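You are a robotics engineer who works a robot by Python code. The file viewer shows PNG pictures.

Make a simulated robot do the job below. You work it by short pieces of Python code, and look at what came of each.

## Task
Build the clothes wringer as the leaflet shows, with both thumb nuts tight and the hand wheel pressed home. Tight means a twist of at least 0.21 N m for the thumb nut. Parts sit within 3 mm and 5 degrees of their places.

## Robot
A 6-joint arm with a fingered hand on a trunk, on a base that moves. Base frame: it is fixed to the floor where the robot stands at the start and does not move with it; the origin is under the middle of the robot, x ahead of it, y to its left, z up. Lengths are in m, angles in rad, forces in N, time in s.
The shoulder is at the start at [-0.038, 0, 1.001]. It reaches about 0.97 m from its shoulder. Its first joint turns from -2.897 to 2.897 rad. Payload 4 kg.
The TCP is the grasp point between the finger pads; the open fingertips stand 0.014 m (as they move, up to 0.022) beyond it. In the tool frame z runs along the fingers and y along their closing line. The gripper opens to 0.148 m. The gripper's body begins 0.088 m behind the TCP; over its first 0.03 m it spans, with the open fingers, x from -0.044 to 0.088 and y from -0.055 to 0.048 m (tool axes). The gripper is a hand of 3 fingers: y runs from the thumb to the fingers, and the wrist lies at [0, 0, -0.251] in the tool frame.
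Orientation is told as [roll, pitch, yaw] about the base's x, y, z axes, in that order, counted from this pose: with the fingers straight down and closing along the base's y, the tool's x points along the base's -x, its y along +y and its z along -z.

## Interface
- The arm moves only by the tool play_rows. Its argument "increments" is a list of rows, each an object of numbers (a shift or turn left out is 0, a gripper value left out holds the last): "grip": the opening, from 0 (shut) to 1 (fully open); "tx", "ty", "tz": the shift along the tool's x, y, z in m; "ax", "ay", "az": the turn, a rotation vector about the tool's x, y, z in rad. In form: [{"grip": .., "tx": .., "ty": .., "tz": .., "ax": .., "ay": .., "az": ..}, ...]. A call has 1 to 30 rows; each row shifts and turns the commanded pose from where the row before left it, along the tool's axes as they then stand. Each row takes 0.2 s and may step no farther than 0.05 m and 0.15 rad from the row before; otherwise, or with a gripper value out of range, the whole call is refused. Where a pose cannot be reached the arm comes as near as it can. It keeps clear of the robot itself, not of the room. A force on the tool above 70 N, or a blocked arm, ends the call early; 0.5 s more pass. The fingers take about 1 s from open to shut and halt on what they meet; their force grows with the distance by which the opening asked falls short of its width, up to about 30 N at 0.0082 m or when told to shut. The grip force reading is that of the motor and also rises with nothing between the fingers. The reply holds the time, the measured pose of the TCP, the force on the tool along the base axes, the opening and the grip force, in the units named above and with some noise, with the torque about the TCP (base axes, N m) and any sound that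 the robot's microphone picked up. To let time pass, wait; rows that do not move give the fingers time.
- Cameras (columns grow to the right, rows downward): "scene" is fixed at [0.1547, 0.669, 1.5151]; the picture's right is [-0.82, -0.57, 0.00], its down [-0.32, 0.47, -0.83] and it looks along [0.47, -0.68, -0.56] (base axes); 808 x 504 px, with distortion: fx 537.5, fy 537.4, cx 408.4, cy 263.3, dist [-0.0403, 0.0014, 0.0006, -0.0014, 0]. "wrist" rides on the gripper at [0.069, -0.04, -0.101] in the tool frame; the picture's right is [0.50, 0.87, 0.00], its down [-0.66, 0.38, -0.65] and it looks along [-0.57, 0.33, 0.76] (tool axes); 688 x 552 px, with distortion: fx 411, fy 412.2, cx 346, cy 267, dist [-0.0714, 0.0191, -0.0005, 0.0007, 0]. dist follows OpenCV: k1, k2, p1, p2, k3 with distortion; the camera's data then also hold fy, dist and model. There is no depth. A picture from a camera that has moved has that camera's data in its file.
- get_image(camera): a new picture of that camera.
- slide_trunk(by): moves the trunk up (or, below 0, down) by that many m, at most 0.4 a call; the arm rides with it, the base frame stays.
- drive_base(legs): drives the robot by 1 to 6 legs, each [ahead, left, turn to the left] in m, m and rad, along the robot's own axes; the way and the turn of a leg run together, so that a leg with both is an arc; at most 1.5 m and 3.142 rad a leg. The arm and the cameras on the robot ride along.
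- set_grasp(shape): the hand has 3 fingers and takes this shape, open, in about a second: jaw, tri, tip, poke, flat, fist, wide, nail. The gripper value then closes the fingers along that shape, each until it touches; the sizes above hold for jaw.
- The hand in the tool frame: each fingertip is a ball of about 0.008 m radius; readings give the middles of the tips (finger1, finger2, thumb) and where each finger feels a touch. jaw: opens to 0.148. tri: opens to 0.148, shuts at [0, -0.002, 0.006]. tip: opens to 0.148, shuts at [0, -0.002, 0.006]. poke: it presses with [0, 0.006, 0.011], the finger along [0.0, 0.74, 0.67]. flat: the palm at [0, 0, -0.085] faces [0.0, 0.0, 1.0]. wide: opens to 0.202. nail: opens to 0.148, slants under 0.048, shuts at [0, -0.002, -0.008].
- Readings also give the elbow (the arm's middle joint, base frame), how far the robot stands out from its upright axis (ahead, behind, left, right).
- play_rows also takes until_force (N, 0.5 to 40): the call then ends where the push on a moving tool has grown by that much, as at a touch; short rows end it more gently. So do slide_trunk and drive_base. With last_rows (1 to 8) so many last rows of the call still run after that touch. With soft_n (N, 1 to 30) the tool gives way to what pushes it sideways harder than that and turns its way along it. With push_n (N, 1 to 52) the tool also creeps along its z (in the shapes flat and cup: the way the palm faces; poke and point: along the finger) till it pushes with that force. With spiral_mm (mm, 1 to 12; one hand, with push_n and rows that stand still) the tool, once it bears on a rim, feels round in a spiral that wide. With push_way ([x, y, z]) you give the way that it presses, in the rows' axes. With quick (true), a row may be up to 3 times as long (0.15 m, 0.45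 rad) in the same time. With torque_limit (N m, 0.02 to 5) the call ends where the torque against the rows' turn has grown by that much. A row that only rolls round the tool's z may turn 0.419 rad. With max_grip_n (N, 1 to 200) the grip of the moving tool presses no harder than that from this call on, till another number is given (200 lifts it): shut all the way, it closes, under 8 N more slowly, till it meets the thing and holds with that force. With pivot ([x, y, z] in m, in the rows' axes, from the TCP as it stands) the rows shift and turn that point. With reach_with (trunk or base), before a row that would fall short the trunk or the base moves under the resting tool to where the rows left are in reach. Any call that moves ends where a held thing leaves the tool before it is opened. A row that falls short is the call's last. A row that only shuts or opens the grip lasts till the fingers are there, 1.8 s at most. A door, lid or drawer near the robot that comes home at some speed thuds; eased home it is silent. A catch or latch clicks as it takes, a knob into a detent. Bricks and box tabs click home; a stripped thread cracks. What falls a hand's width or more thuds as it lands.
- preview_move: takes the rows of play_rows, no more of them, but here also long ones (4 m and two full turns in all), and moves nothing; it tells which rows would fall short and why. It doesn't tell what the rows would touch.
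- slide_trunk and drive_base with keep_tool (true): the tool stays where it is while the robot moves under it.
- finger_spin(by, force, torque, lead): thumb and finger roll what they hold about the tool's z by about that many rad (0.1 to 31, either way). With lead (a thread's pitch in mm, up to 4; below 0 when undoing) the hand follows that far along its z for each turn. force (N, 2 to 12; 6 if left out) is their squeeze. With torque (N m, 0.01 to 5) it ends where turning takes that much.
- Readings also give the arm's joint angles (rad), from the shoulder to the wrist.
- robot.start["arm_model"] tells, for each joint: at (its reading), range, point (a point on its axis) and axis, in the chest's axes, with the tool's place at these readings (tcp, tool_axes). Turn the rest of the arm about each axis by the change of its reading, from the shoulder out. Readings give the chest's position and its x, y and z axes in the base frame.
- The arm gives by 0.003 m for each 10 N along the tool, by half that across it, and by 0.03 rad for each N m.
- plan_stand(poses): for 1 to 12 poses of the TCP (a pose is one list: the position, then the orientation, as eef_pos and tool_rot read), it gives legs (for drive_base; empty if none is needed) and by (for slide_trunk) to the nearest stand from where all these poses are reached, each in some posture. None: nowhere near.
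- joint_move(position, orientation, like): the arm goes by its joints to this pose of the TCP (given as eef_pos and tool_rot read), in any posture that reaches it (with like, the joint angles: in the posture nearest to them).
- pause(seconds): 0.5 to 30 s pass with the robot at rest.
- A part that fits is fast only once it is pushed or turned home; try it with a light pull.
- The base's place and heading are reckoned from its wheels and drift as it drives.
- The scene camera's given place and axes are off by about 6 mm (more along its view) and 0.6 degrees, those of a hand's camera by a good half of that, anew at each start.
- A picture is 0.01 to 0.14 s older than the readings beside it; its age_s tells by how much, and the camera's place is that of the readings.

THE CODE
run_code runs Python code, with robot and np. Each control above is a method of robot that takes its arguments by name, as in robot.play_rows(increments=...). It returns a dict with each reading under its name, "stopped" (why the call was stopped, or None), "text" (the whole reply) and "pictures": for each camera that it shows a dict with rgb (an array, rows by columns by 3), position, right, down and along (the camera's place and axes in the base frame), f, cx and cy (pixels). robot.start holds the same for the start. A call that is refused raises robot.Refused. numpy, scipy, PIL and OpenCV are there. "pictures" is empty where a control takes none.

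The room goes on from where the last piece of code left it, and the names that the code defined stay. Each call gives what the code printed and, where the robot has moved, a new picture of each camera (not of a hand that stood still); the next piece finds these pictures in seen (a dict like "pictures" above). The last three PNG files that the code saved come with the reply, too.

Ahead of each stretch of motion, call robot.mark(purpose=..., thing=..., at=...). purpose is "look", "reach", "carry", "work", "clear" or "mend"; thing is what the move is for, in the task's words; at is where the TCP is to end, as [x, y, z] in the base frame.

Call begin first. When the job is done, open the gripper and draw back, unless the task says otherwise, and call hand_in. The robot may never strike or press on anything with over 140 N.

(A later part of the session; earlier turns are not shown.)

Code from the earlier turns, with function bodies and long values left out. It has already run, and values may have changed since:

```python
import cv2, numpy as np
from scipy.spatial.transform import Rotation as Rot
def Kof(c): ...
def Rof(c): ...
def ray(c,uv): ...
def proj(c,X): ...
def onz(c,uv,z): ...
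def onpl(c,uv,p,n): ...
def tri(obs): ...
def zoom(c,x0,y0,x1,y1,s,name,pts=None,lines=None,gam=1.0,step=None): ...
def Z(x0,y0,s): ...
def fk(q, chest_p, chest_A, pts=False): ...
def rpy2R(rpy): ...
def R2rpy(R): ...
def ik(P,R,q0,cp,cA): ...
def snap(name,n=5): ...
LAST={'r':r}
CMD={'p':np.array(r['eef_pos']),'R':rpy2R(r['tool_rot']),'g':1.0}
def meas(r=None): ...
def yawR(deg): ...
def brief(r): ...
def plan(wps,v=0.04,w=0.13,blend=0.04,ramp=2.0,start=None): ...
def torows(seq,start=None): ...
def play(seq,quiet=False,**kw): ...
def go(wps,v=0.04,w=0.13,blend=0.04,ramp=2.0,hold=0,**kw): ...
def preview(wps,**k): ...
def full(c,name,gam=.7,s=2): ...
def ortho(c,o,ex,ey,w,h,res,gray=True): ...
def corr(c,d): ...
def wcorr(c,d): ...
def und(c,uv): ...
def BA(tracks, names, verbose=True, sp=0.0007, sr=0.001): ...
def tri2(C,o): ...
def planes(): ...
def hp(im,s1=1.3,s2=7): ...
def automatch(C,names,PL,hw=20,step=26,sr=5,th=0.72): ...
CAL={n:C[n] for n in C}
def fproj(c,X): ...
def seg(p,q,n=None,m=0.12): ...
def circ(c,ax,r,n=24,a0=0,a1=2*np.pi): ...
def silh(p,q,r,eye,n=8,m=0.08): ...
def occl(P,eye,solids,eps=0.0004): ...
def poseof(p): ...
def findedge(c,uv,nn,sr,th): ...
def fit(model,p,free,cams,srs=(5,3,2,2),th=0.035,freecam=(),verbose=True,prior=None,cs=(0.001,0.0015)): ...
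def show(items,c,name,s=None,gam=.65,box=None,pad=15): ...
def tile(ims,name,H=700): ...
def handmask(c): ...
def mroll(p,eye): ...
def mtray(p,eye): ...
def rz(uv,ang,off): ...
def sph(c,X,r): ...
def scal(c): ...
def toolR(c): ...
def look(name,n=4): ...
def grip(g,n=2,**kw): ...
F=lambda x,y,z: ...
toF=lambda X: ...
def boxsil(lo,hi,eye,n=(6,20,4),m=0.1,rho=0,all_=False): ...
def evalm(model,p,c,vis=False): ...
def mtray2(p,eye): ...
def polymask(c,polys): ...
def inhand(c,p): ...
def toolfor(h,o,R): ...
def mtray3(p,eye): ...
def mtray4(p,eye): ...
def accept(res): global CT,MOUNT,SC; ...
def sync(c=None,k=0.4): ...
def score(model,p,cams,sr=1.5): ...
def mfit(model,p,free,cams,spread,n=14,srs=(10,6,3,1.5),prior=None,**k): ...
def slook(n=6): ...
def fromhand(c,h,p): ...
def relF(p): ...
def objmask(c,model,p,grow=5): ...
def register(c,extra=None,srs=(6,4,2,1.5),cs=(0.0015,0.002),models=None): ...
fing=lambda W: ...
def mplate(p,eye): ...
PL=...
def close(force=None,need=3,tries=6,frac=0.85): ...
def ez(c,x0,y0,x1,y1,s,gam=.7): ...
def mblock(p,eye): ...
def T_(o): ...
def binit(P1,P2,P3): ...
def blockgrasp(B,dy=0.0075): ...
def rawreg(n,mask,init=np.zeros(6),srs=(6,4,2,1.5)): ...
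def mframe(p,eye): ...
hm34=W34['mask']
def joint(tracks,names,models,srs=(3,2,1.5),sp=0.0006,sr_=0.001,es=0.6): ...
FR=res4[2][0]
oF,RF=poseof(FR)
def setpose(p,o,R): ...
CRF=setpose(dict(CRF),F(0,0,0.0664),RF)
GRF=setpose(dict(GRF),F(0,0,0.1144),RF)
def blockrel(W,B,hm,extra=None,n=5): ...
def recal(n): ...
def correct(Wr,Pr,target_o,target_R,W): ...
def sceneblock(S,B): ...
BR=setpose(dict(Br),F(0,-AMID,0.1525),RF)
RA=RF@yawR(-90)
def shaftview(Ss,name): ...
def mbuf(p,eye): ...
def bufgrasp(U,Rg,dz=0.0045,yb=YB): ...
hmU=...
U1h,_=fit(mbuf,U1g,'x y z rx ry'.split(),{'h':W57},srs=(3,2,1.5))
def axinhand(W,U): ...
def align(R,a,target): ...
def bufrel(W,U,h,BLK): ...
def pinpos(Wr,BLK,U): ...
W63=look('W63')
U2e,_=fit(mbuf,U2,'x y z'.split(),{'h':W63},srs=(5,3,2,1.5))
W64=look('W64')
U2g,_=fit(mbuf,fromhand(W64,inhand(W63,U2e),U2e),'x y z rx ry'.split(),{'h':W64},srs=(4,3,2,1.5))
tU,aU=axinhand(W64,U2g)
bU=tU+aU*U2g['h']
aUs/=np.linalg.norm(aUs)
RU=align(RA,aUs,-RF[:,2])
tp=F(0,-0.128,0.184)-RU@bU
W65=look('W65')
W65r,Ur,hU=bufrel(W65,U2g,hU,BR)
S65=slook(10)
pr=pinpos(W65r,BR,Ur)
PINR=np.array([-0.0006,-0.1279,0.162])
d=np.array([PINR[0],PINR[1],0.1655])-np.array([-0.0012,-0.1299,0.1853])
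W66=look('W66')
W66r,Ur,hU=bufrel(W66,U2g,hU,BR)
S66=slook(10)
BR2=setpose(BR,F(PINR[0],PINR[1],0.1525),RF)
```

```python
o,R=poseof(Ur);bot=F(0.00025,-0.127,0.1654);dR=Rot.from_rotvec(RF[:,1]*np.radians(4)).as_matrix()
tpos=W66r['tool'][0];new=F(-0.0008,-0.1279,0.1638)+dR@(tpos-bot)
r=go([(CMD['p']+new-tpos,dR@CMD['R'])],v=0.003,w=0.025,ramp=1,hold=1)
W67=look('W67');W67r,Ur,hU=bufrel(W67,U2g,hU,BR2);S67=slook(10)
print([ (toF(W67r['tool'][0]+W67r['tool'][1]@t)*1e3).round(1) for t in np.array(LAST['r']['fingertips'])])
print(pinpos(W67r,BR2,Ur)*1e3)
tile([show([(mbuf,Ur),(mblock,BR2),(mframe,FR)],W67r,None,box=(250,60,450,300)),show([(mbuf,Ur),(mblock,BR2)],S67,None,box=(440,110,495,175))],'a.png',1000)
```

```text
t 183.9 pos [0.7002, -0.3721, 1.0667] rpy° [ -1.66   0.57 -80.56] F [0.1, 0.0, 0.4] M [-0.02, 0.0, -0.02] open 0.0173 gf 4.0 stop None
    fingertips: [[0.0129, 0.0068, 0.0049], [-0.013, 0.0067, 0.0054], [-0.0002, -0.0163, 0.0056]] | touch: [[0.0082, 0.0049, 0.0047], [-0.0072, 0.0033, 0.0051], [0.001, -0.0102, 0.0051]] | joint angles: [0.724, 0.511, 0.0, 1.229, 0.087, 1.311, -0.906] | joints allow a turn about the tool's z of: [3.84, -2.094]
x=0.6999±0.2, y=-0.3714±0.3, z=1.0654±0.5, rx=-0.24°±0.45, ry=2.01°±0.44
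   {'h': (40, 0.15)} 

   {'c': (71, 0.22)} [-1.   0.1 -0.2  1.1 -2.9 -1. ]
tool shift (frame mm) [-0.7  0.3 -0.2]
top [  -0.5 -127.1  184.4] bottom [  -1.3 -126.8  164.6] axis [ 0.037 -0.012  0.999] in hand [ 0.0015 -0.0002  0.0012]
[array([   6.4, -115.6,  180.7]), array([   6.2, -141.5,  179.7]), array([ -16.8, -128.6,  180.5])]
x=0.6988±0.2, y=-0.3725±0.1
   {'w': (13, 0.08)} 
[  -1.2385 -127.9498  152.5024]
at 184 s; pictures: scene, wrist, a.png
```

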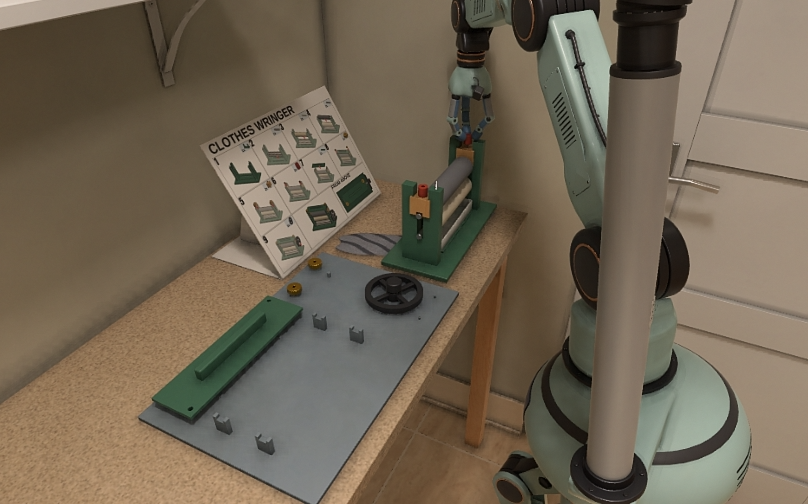

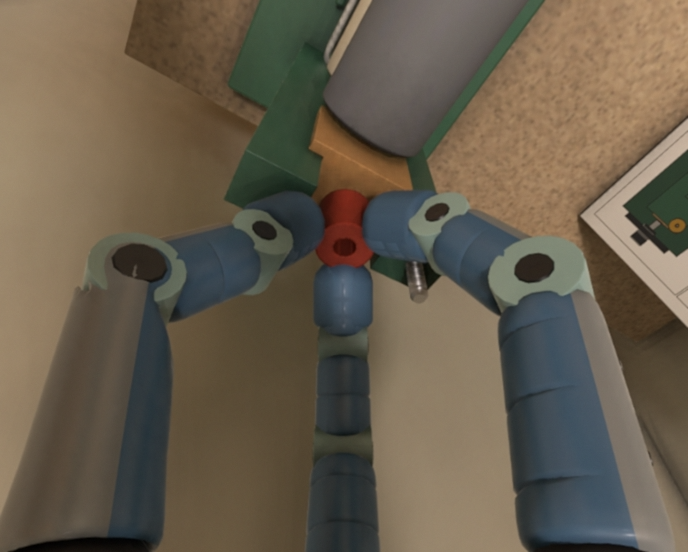

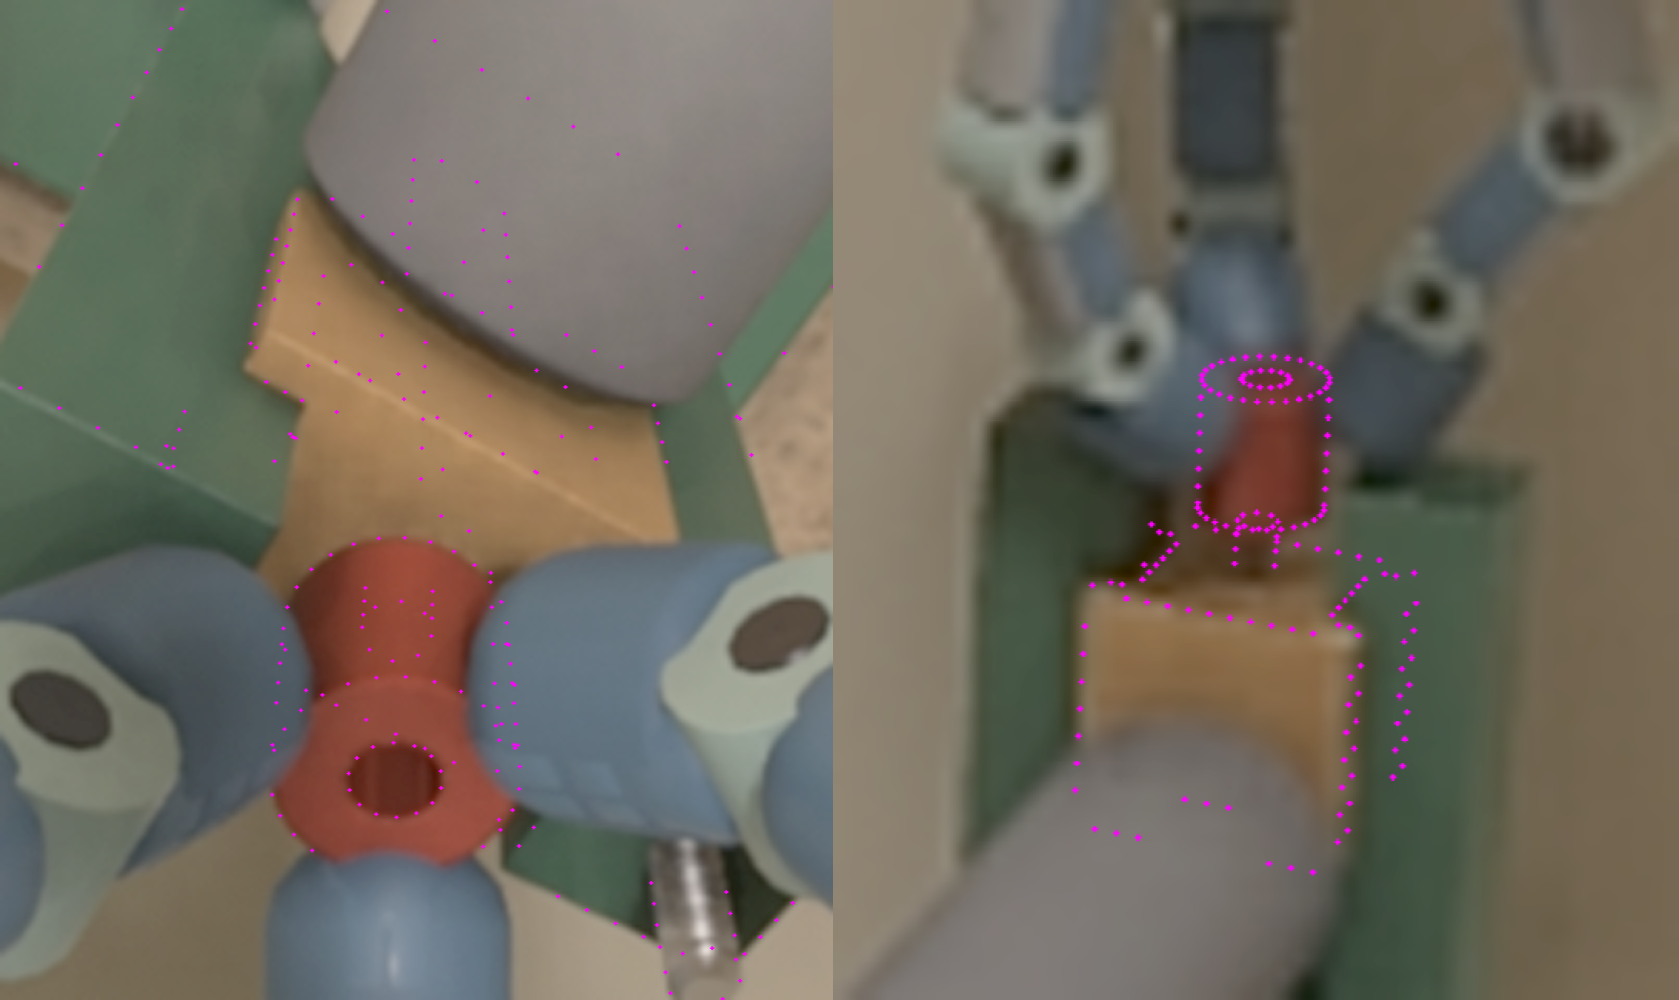

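```python
print('cmd-meas',RF.T@(CMD['p']-W67['tool'][0])*1e3)
r=go([(CMD['p']+RF@[0.0003,-0.0008,-0.001],None),(CMD['p']+RF@[0.0003,-0.0008,-0.0052],None)],v=0.0012,ramp=0,until_force=2.5)
W68=look('W68');W68r,Ur,hU2=bufrel(W68,U2g,hU,BR2);S68=slook(10)
print([ (toF(W68r['tool'][0]+W68r['tool'][1]@t)*1e3).round(1) for t in np.array(LAST['r']['fingertips'])])
tile([show([(mbuf,Ur),(mblock,BR2),(mframe,FR)],W68r,None,box=(250,60,450,300)),show([(mbuf,Ur),(mblock,BR2)],S68,None,box=(440,110,495,175))],'a.png',1000)
```

```text
cmd-meas [ 0.3754  1.21   -0.8602]
t 185.2 pos [0.7001, -0.3739, 1.0653] rpy° [ -1.66   0.57 -80.56] F [0.8, 0.8, 0.3] M [-0.01, 0.0, 0.01] open 0.0173 gf 4.5 stop stopped in row 4: the force on the tool changed by as much as was asked; the commanded pose now lies on the row's line, as far along as the tool got
    fingertips: [[0.0131, 0.0085, 0.0054], [-0.013, 0.0067, 0.0054], [-0.0002, -0.0163, 0.0056]] | touch: [[0.0078, 0.0054, 0.0053], [-0.0077, 0.0048, 0.0059], [0.0001, -0.0107, 0.0069]] | joint angles: [0.724, 0.515, 0.0, 1.227, 0.087, 1.311, -0.906] | joints allow a turn about the tool's z of: [3.84, -2.094] | stopped in row 4: the force on the tool changed by as much as was asked; the commanded pose now lies on the row's line, as far along as the tool got
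x=0.6999±0.2, y=-0.3724±0.3, z=1.0645±0.5, rx=-0.14°±0.43, ry=2.36°±0.46
   {'h': (41, 0.19)} 

   {'c': (69, 0.17)} [-0.3  0.5 -0.1  1.6  0.7  0.2]
tool shift (frame mm) [-0.3  0.7 -0.2]
top [  -0.2 -127.7  183.5] bottom [  -1.1 -127.3  163.7] axis [ 0.046 -0.015  0.999] in hand [ 0.0015 -0.0001  0.0011]
[array([   8.2, -115.9,  179.2]), array([   6.4, -142. ,  178.6]), array([ -16.6, -129.2,  179.5])]
at 185 s; pictures: scene, wrist, a.png
```

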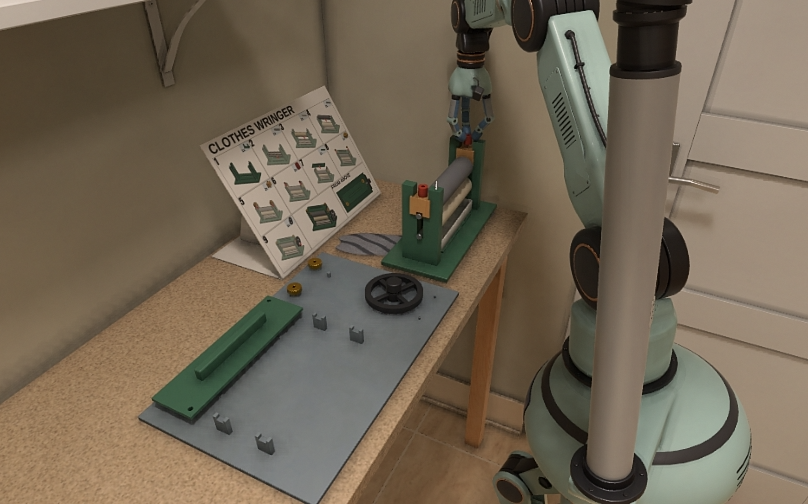

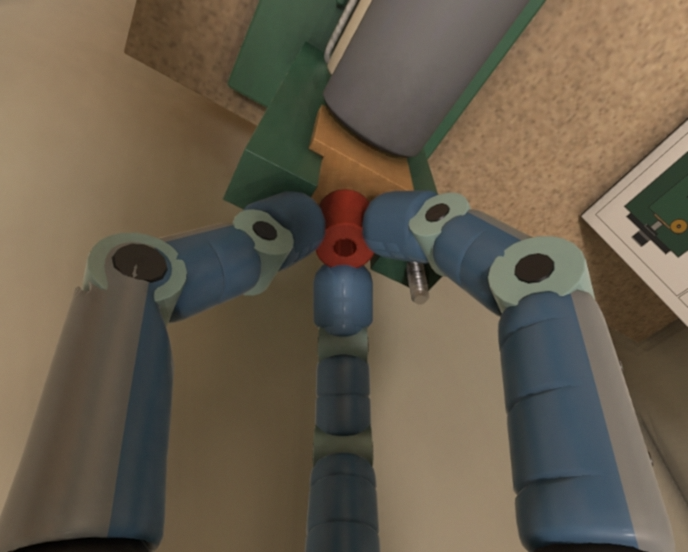

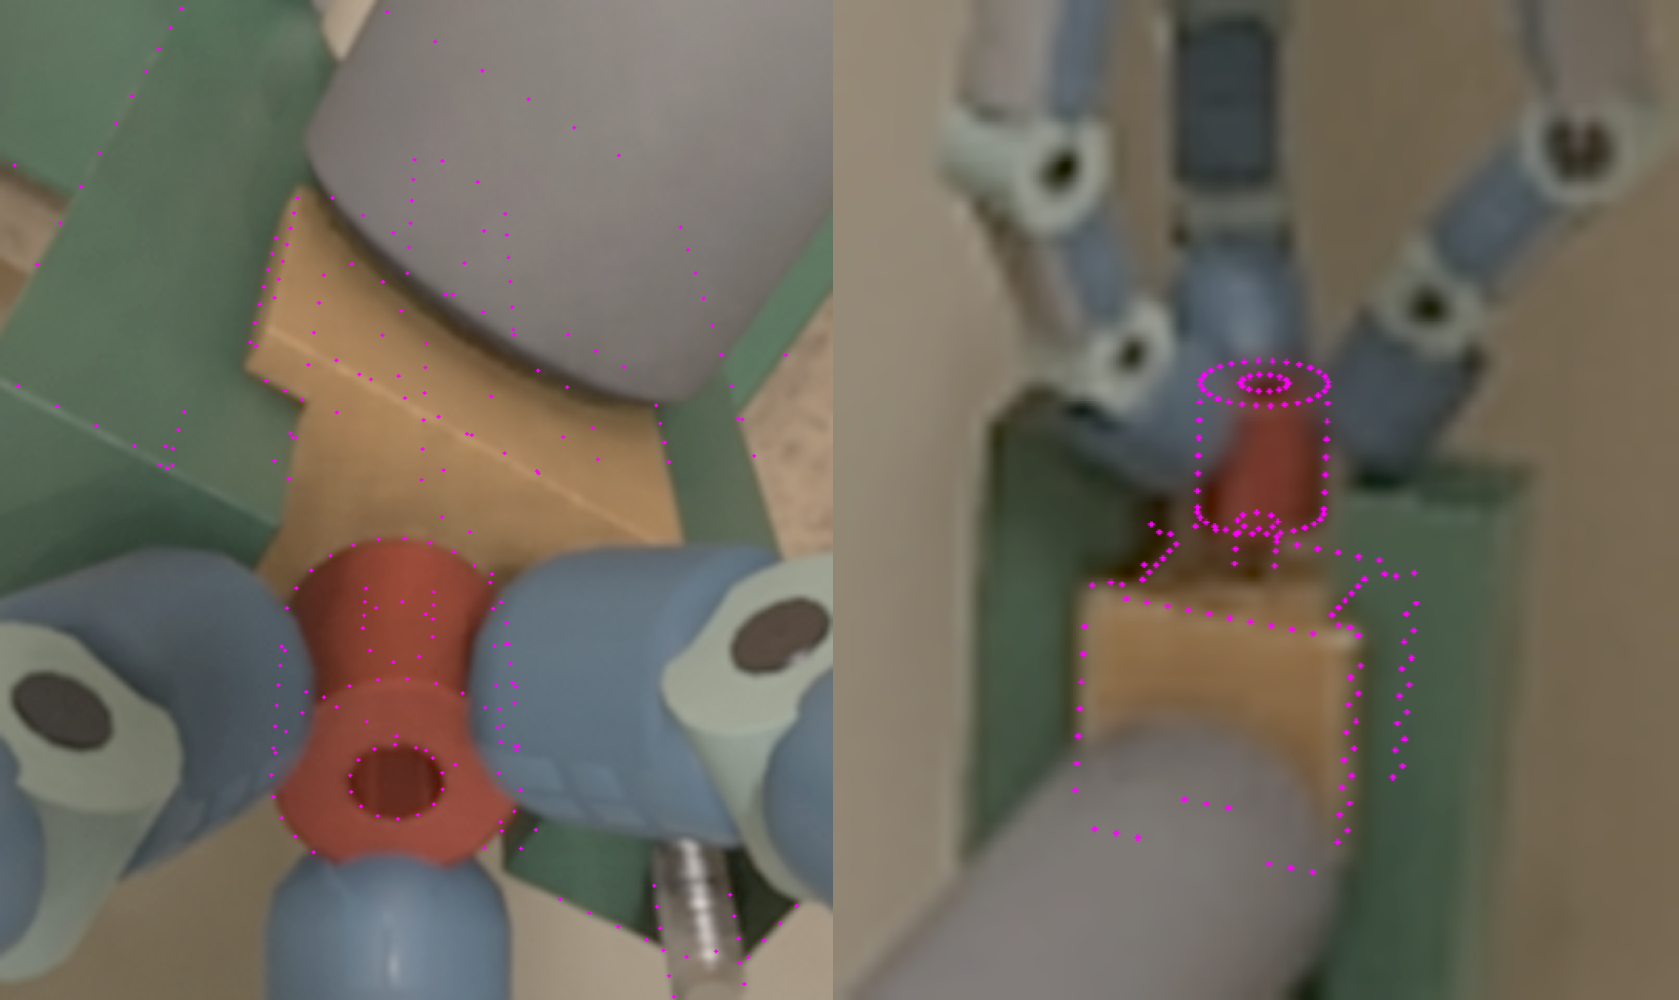

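```python
bot=F(-0.0009,-0.1277,0.163);dR=Rot.from_rotvec(RF[:,1]*np.radians(3.5)).as_matrix()
tpos=W68r['tool'][0];new=F(-0.0005,-0.1279,0.1602)+dR@(tpos-bot)
sync(W68,0.0);CMD['p']=CMD['p']+RF@[0,0,-0.0003]
r=go([(CMD['p']+new-tpos,dR@CMD['R'])],v=0.001,w=0.016,ramp=0,hold=1,until_force=6)
W69=look('W69');W69r,Ur,hU2=bufrel(W69,U2g,hU,BR2);S69=slook(10)
print([ (toF(W69r['tool'][0]+W69r['tool'][1]@t)*1e3).round(1) for t in np.array(LAST['r']['fingertips'])])
tile([show([(mbuf,Ur),(mblock,BR2),(mframe,FR)],W69r,None,box=(250,60,450,300)),show([(mbuf,Ur),(mblock,BR2)],S69,None,box=(440,110,495,175))],'a.png',1000)
```

```text
t 186.7 pos [0.7033, -0.3731, 1.0629] rpy° [ -4.87   0.4  -80.62] F [0.7, 0.6, 1.0] M [-0.03, 0.03, -0.01] open 0.0175 gf 3.0 stop None
    fingertips: [[0.0127, 0.0073, 0.0054], [-0.0118, 0.0075, 0.006], [0.0003, -0.0152, 0.0058]] | touch: [[0.0078, 0.0056, 0.0049], [-0.0069, 0.0054, 0.0056], [-0.001, -0.0118, 0.0083]] | joint angles: [0.703, 0.55, 0.0, 1.173, 0.042, 1.361, -0.873] | joints allow a turn about the tool's z of: [3.84, -2.094]
x=0.7034±0.2, y=-0.3716±0.3, z=1.0622±0.6, rx=-0.41°±0.43, ry=6.02°±0.47
   {'h': (39, 0.16)} 

   {'c': (69, 0.24)} [-1.  -0.2 -0.3  2.2 -0.2 -0.2]
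tool shift (frame mm) [-1.   0.1 -0.4]
top [   2.6 -128.   181. ] bottom [   0.5 -127.7  161.4] axis [ 0.109 -0.019  0.994] in hand [0.0016 0.0002 0.001 ]
[array([   9.4, -116.9,  176.2]), array([   9.5, -141.4,  175.1]), array([ -13.1, -129.3,  177.5])]
at 187 s; pictures: scene, wrist, a.png
```

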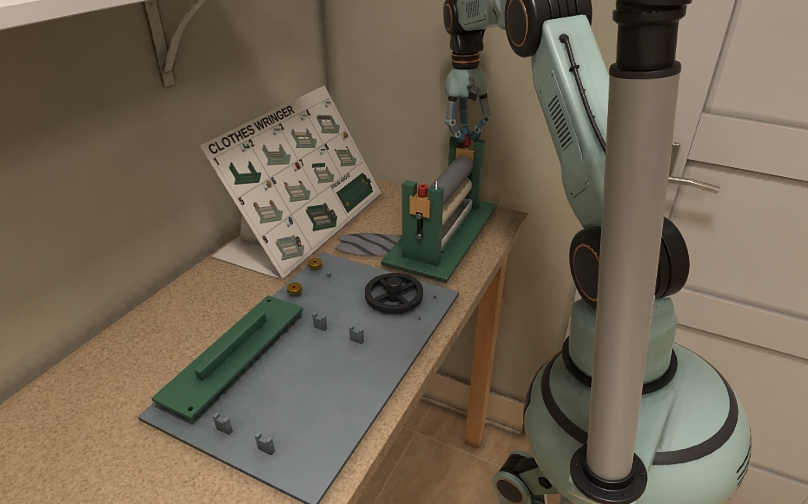

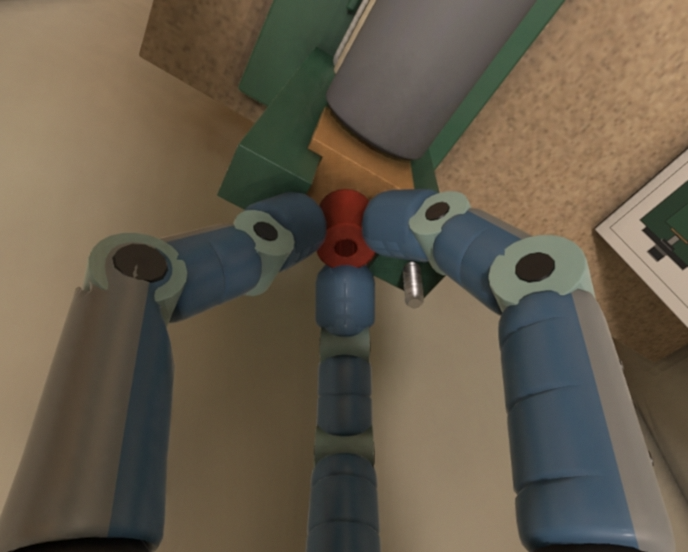

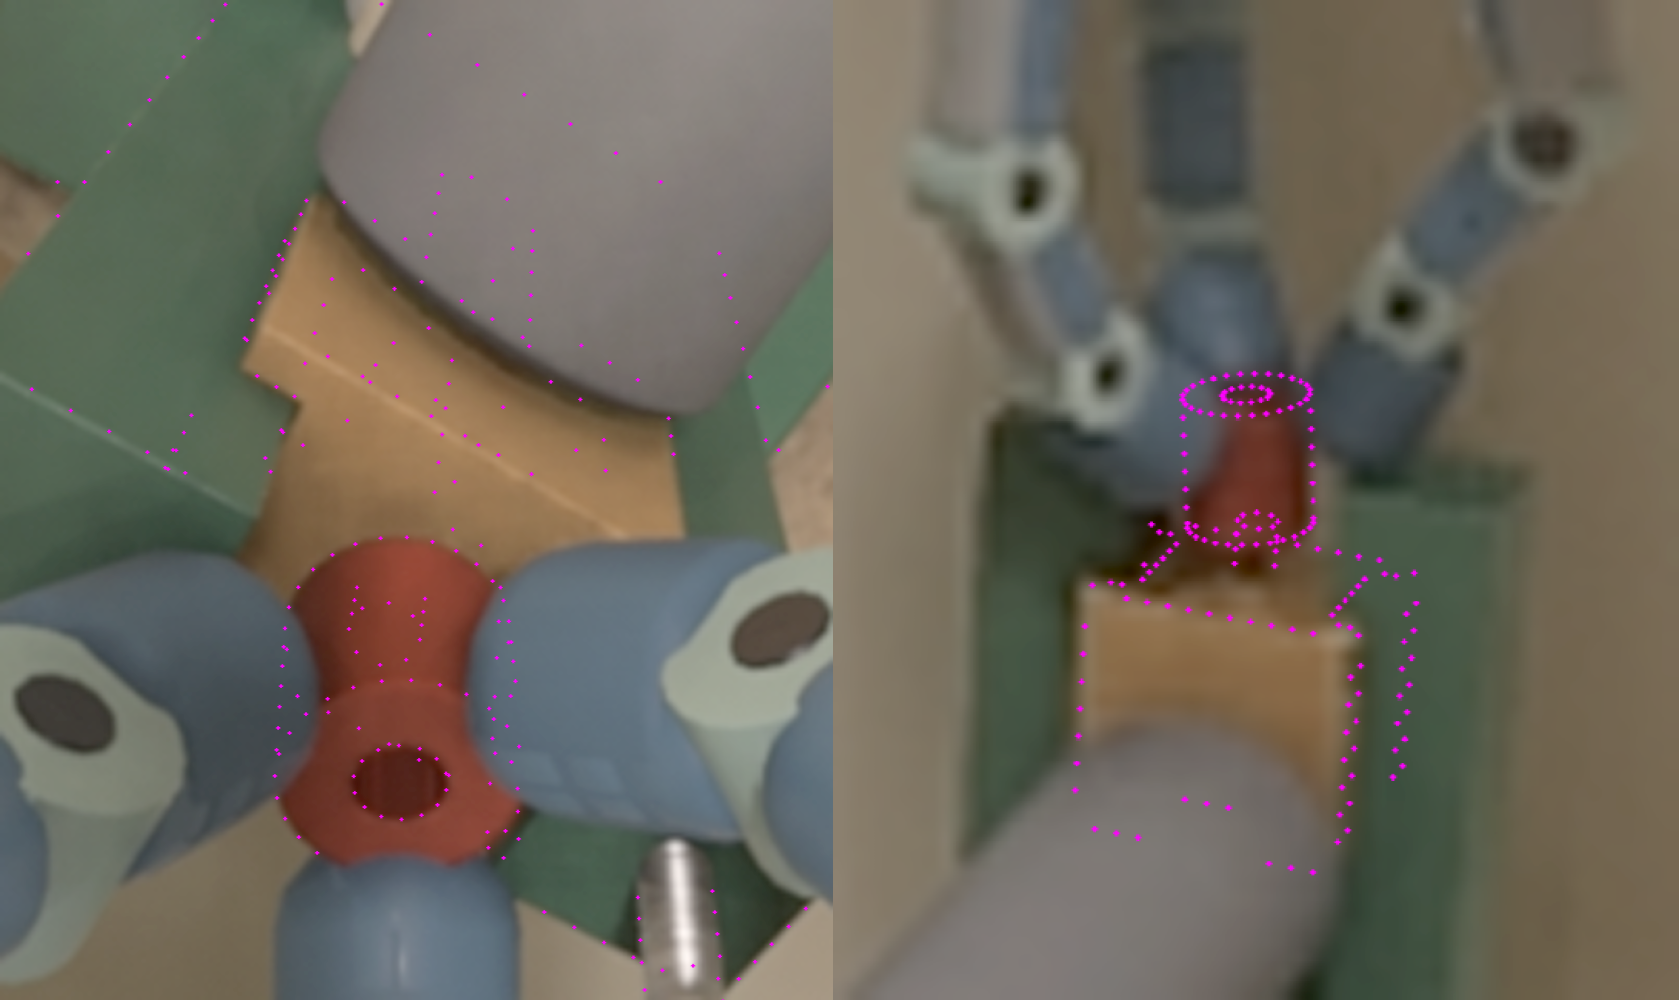

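```python
r=go([(CMD['p']+RF@[-0.0009,0,-0.0005],None),(CMD['p']+RF@[-0.0009,0,-0.0022],None)],v=0.0008,ramp=0,hold=1,until_force=5)
W70=look('W70');W70r,Ur,hU2=bufrel(W70,U2g,hU,BR2);S70=slook(10)
print([ (toF(W70r['tool'][0]+W70r['tool'][1]@t)*1e3).round(1) for t in np.array(LAST['r']['fingertips'])])
tile([show([(mbuf,Ur),(mblock,BR2),(mframe,FR)],W70r,None,box=(250,60,450,300)),show([(mbuf,Ur),(mblock,BR2)],S70,None,box=(440,110,495,175))],'a.png',1000)
```

```text
t 188.1 pos [0.7021, -0.3732, 1.0609] rpy° [ -4.76   0.4  -80.62] F [1.0, 0.0, 4.6] M [0.04, 0.04, 0.01] open 0.0165 gf 4.1 stop None
    fingertips: [[0.0138, 0.0079, 0.0051], [-0.0125, 0.0079, 0.006], [0.0001, -0.0146, 0.0049]] | touch: [[0.0097, 0.0088, 0.0068], [-0.0071, 0.0048, 0.006], [-0.0019, -0.0129, 0.0083]] | joint angles: [0.703, 0.548, 0.0, 1.178, 0.042, 1.356, -0.874] | joints allow a turn about the tool's z of: [3.84, -2.094]
x=0.7030±0.2, y=-0.3717±0.4, z=1.0598±0.6, rx=-2.15°±0.44, ry=7.52°±0.47
   {'h': (39, 0.2)} 

   {'c': (66, 0.16)} [-0.8 -0.   1.2  2.7 -2.3 -0.8]
tool shift (frame mm) [-0.6  0.3  1.1]
top [   2.6 -127.8  180.1] bottom [  -0.1 -128.   160.5] axis [0.136 0.008 0.991] in hand [0.0017 0.001  0.0012]
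[array([   9.1, -115.6,  175.9]), array([   9. , -141.9,  174.5]), array([ -13.3, -129.3,  177.8])]
at 188 s; pictures: scene, wrist, a.png
```

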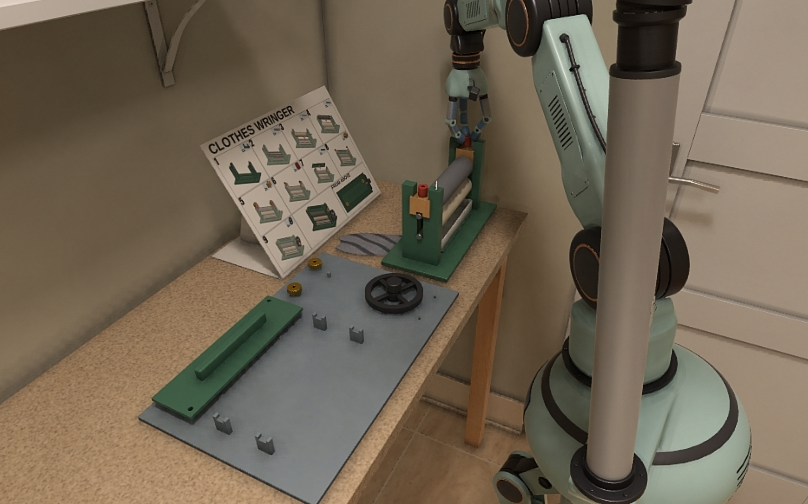

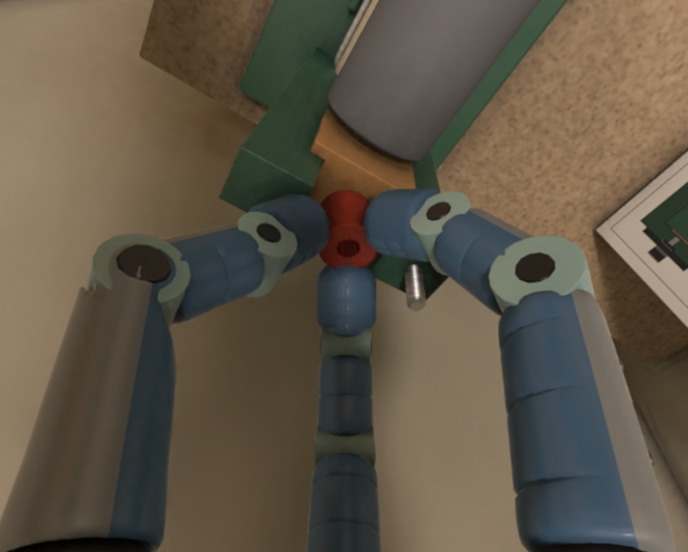

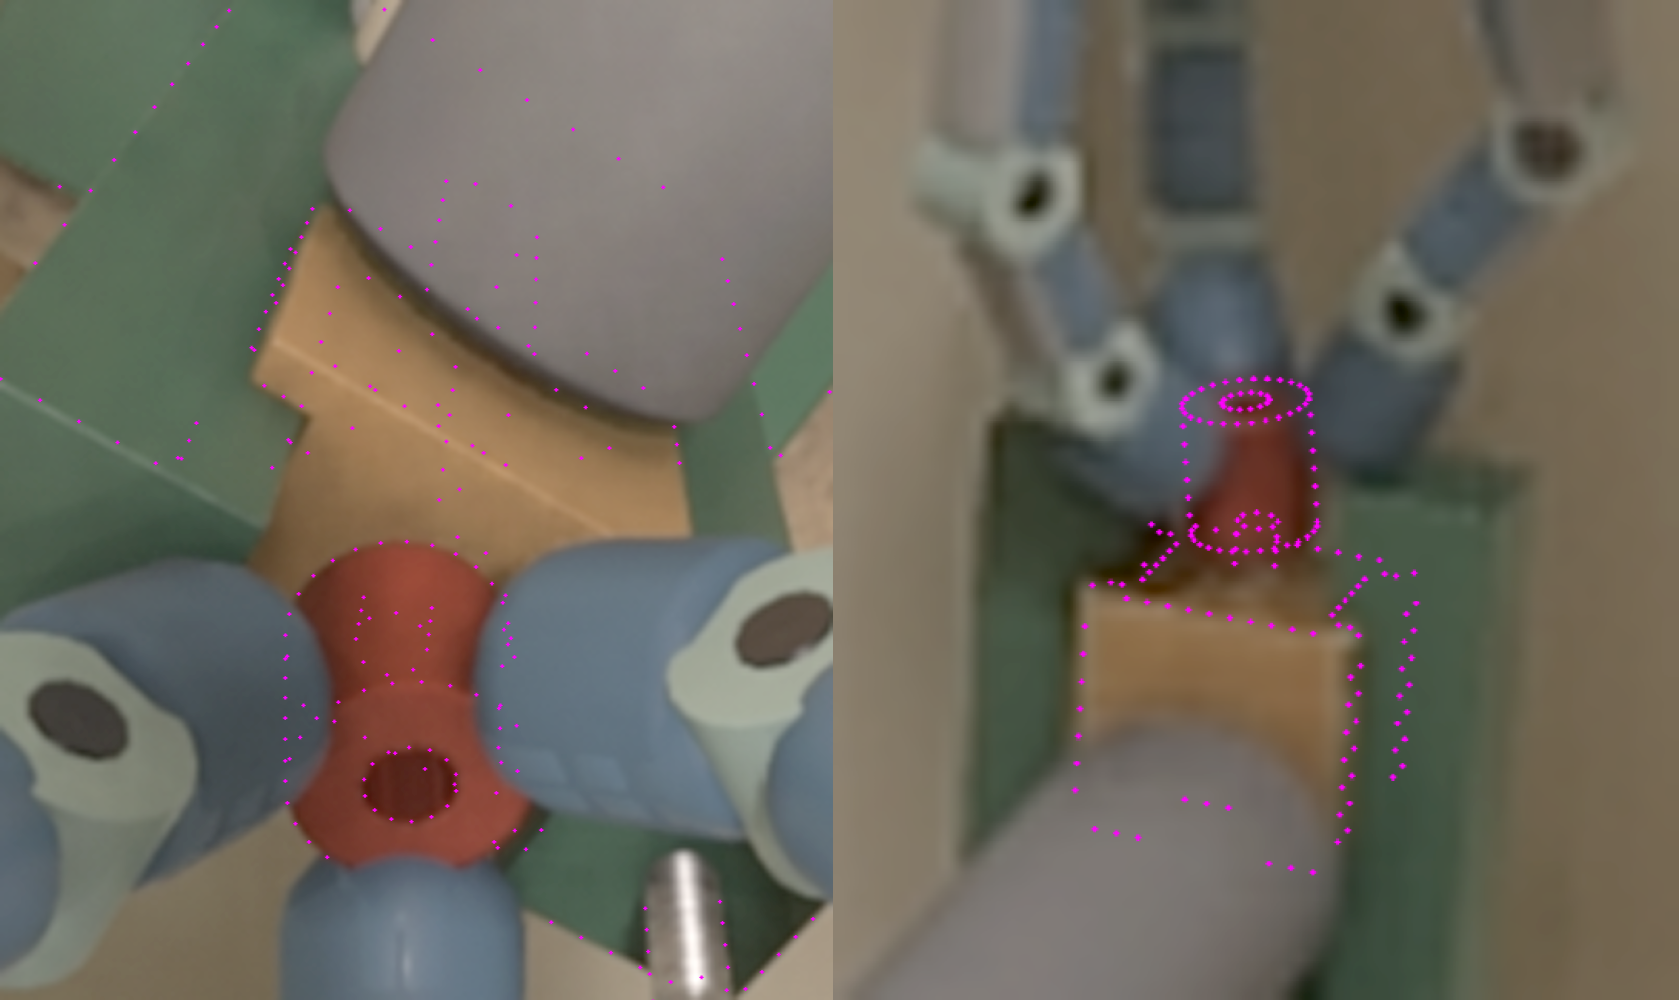

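```python
robot.mark(purpose='clear',thing='second red buffer',at=(CMD['p']+[0,0,0.008]).round(4).tolist())
pc=CMD['p'].copy();Rc=CMD['R'].copy()
r=play([(pc+[0,0,0.0003],Rc,0.16),(pc+[0,0,0.001],Rc,0.17),(pc+[0,0,0.003],Rc,0.18),(pc+[0,0,0.006],Rc,0.2),(pc+[0,0,0.008],Rc,0.2)])
W71=look('W71');S71=slook(10)
UR=setpose(U1h,F(PINR[0],PINR[1],0.1727),RF)
W71['mask']=handmask(W71)
W71r=register(W71,objmask(W71,mroll,CRF,2)|objmask(W71,mroll,GRF,2)|objmask(W71,mbuf,UR,3))
tile([show([(mbuf,UR),(mframe,FR)],W71r,None,box=(250,60,450,320)),show([(mbuf,UR),(mblock,BR2)],S71,None,box=(440,110,495,175))],'a.png',1000)
```

```text
t 190.4 pos [0.7015, -0.3734, 1.0673] rpy° [ -4.76   0.4  -80.62] F [-1.2, 0.2, -0.9] M [-0.01, 0.0, 0.0] open 0.0302 gf 0.0 stop None
    fingertips: [[0.0195, 0.0106, 0.0052], [-0.0192, 0.0119, 0.0059], [-0.0002, -0.0237, 0.0061]] | joint angles: [0.705, 0.543, 0.0, 1.169, 0.044, 1.37, -0.874] | joints allow a turn about the tool's z of: [3.84, -2.094]

   {'c': (82, 0.12)} [-0.6 -0.   0.5  2.4 -2.7 -0.4]
tool shift (frame mm) [-0.3  0.3  0.5]
at 190 s; pictures: scene, wrist, a.png
```

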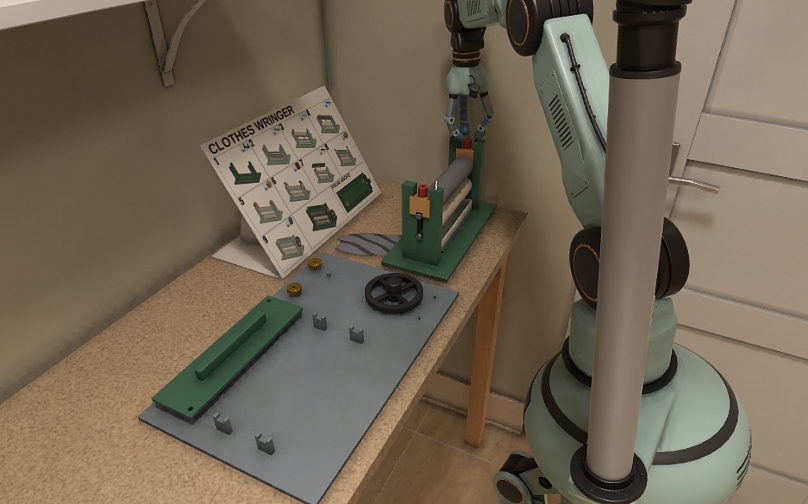

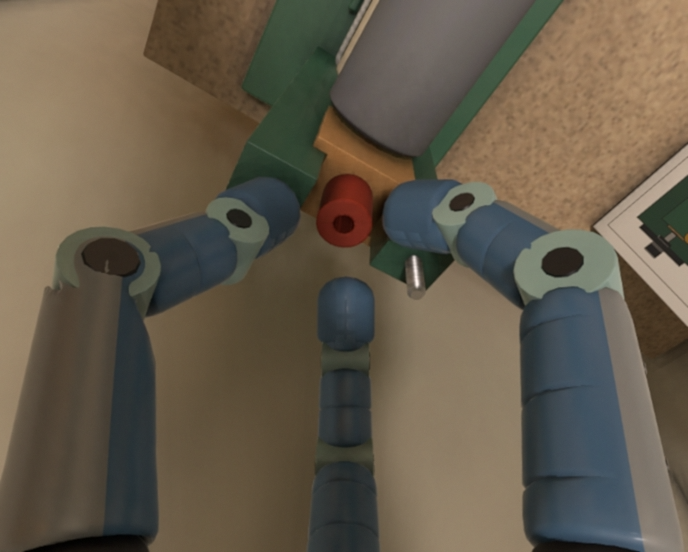

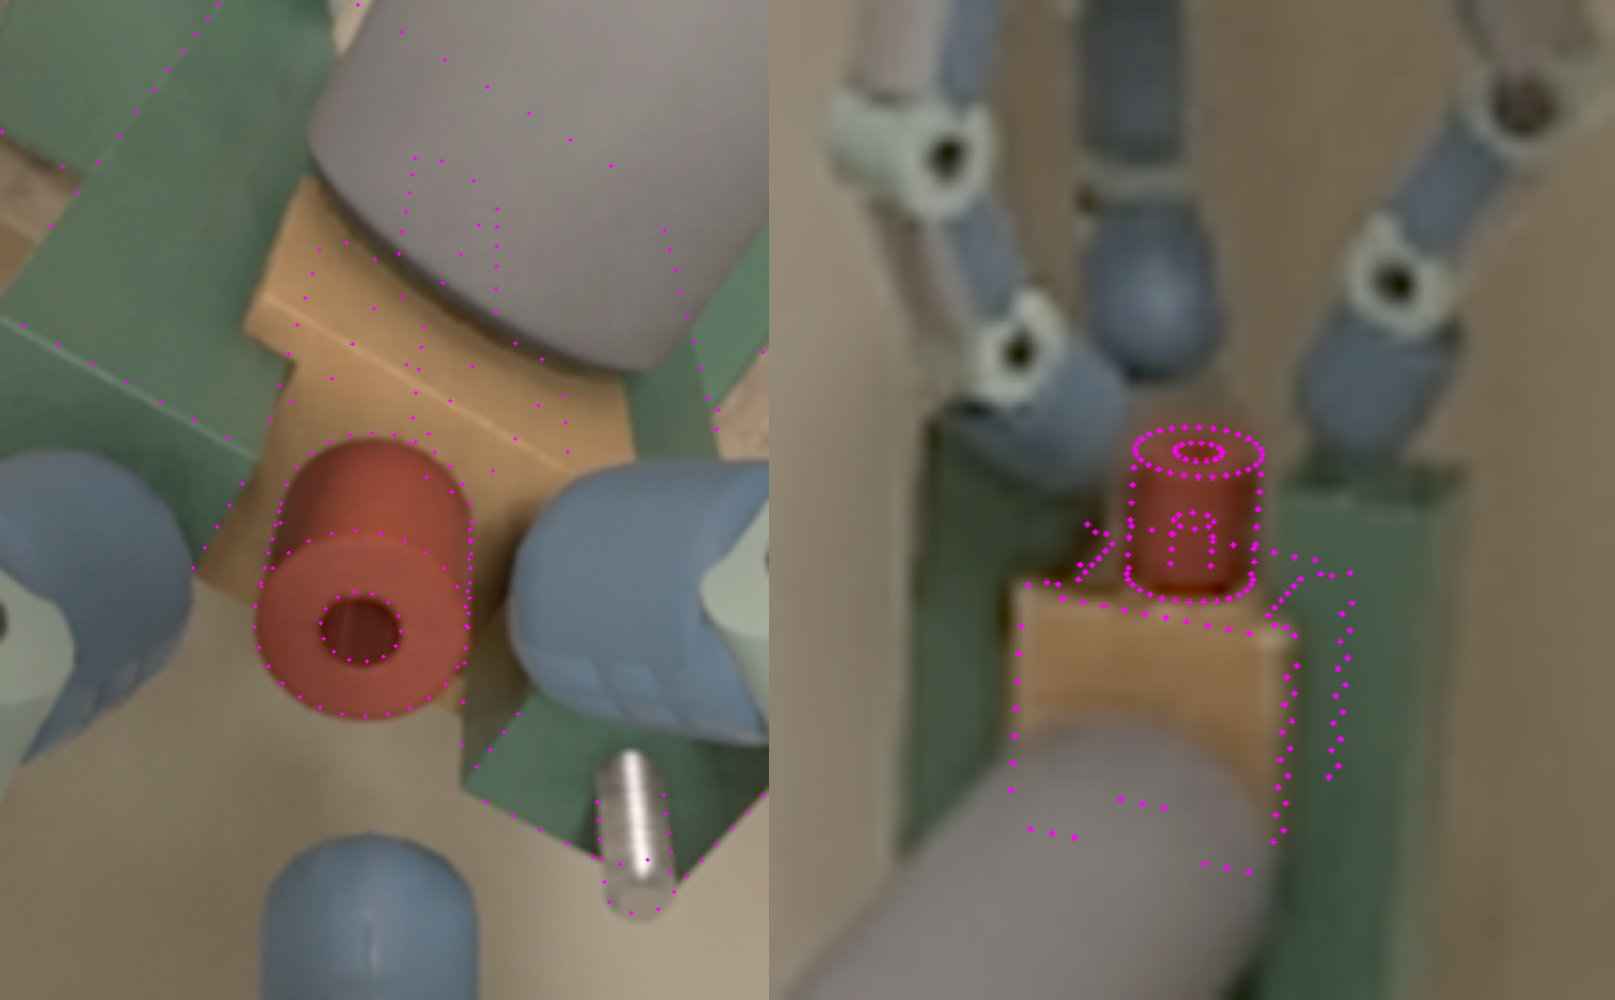

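```python
cams={}
for n in ['W46','W47','W48','W53','W54','W56']:
    c=dict(CAL[n]);c['mask']=handmask(c)|(hmU if n=='W56' else False)|(hm34 if n in('W47','W48') else False);cams[n]=c
cams['S']=S71
def mplate(p,eye):
    W,L,T,hw,hl,hh=[p[k] for k in('W','L','T','hw','hl','hh')]
    E=[]
    for k in(1,-1):
        E+=[seg((k*W,-L,0),(k*W,L,0),40,.02),seg((-W,k*L,0),(W,k*L,0),14,.06),circ((-k*p['Bs'],k*p['Am'],0),(0,0,1),p['rh'],14)]
        if p.get('bot'): E+=[seg((k*W,-L,-T),(k*W,L,-T),30,.02),seg((-W,k*L,-T),(W,k*L,-T),10,.06)]
    E+=boxsil((-hw,-hl,0),(hw,hl,hh),eye,n=(2,14,3),m=0.2,rho=0.0015)
    return E,[('b',(-W,-L,-T),(W,L,0)),('b',(-hw+.0005,-hl+.0005,-0.002),(hw-.0005,hl-.0005,hh-.0005))]
P0=dict(PL,rx=FR['rx'],ry=FR['ry'],Am=0.128)
P1,cc=fit(mplate,P0,'x y z yaw W L Bs Am rh hw hl hh'.split(),cams,srs=(6,4,2,1.5),freecam=tuple(cams),cs=(0.0007,0.001))
tile([show([(mplate,P1)],cc[k],None,box=b) for k,b in(('W47',(360,270,540,450)),('W54',(360,340,540,500)))],'a.png',900)
show([(mplate,P1)],cc['S'],'b.png')
```

```text
x=0.7603±0.4, y=0.2927±0.4, z=0.8904±0.4, yaw=7.84°±0.05, W=0.0399±0.1, L=0.1395±0.2, Bs=0.0278±0.1, Am=0.1273±0.2, rh=0.0035±0.1, hw=0.0066±0.1, hl=0.0720±0.2, hh=0.0207±0.2
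   {'W46': (99, 0.13), 'W47': (63, 0.14), 'W48': (61, 0.16), 'W53': (46, 0.14), 'W54': (46, 0.17), 'W56': (30, 0.13), 'S': (170, 0.07)} [-0.   0.1 -0.3 -0.4  0.1 -0.2 -0.2  0.2 -0.1 -0.4 -0.   0.2  0.6  0.3 -0.3  0.   0.2 -0.5 -0.3 -0.1  0.  -0.4 -0.   0.2  0.3 -0.3  0.5 -0.4 -0.6
 -0.1 -0.2 -0.2  0.2 -0.2 -0.3  0.2 -0.1  0.  -0.  -0.2  0.1 -0. ]
at 190 s; pictures: a.png, b.png
```

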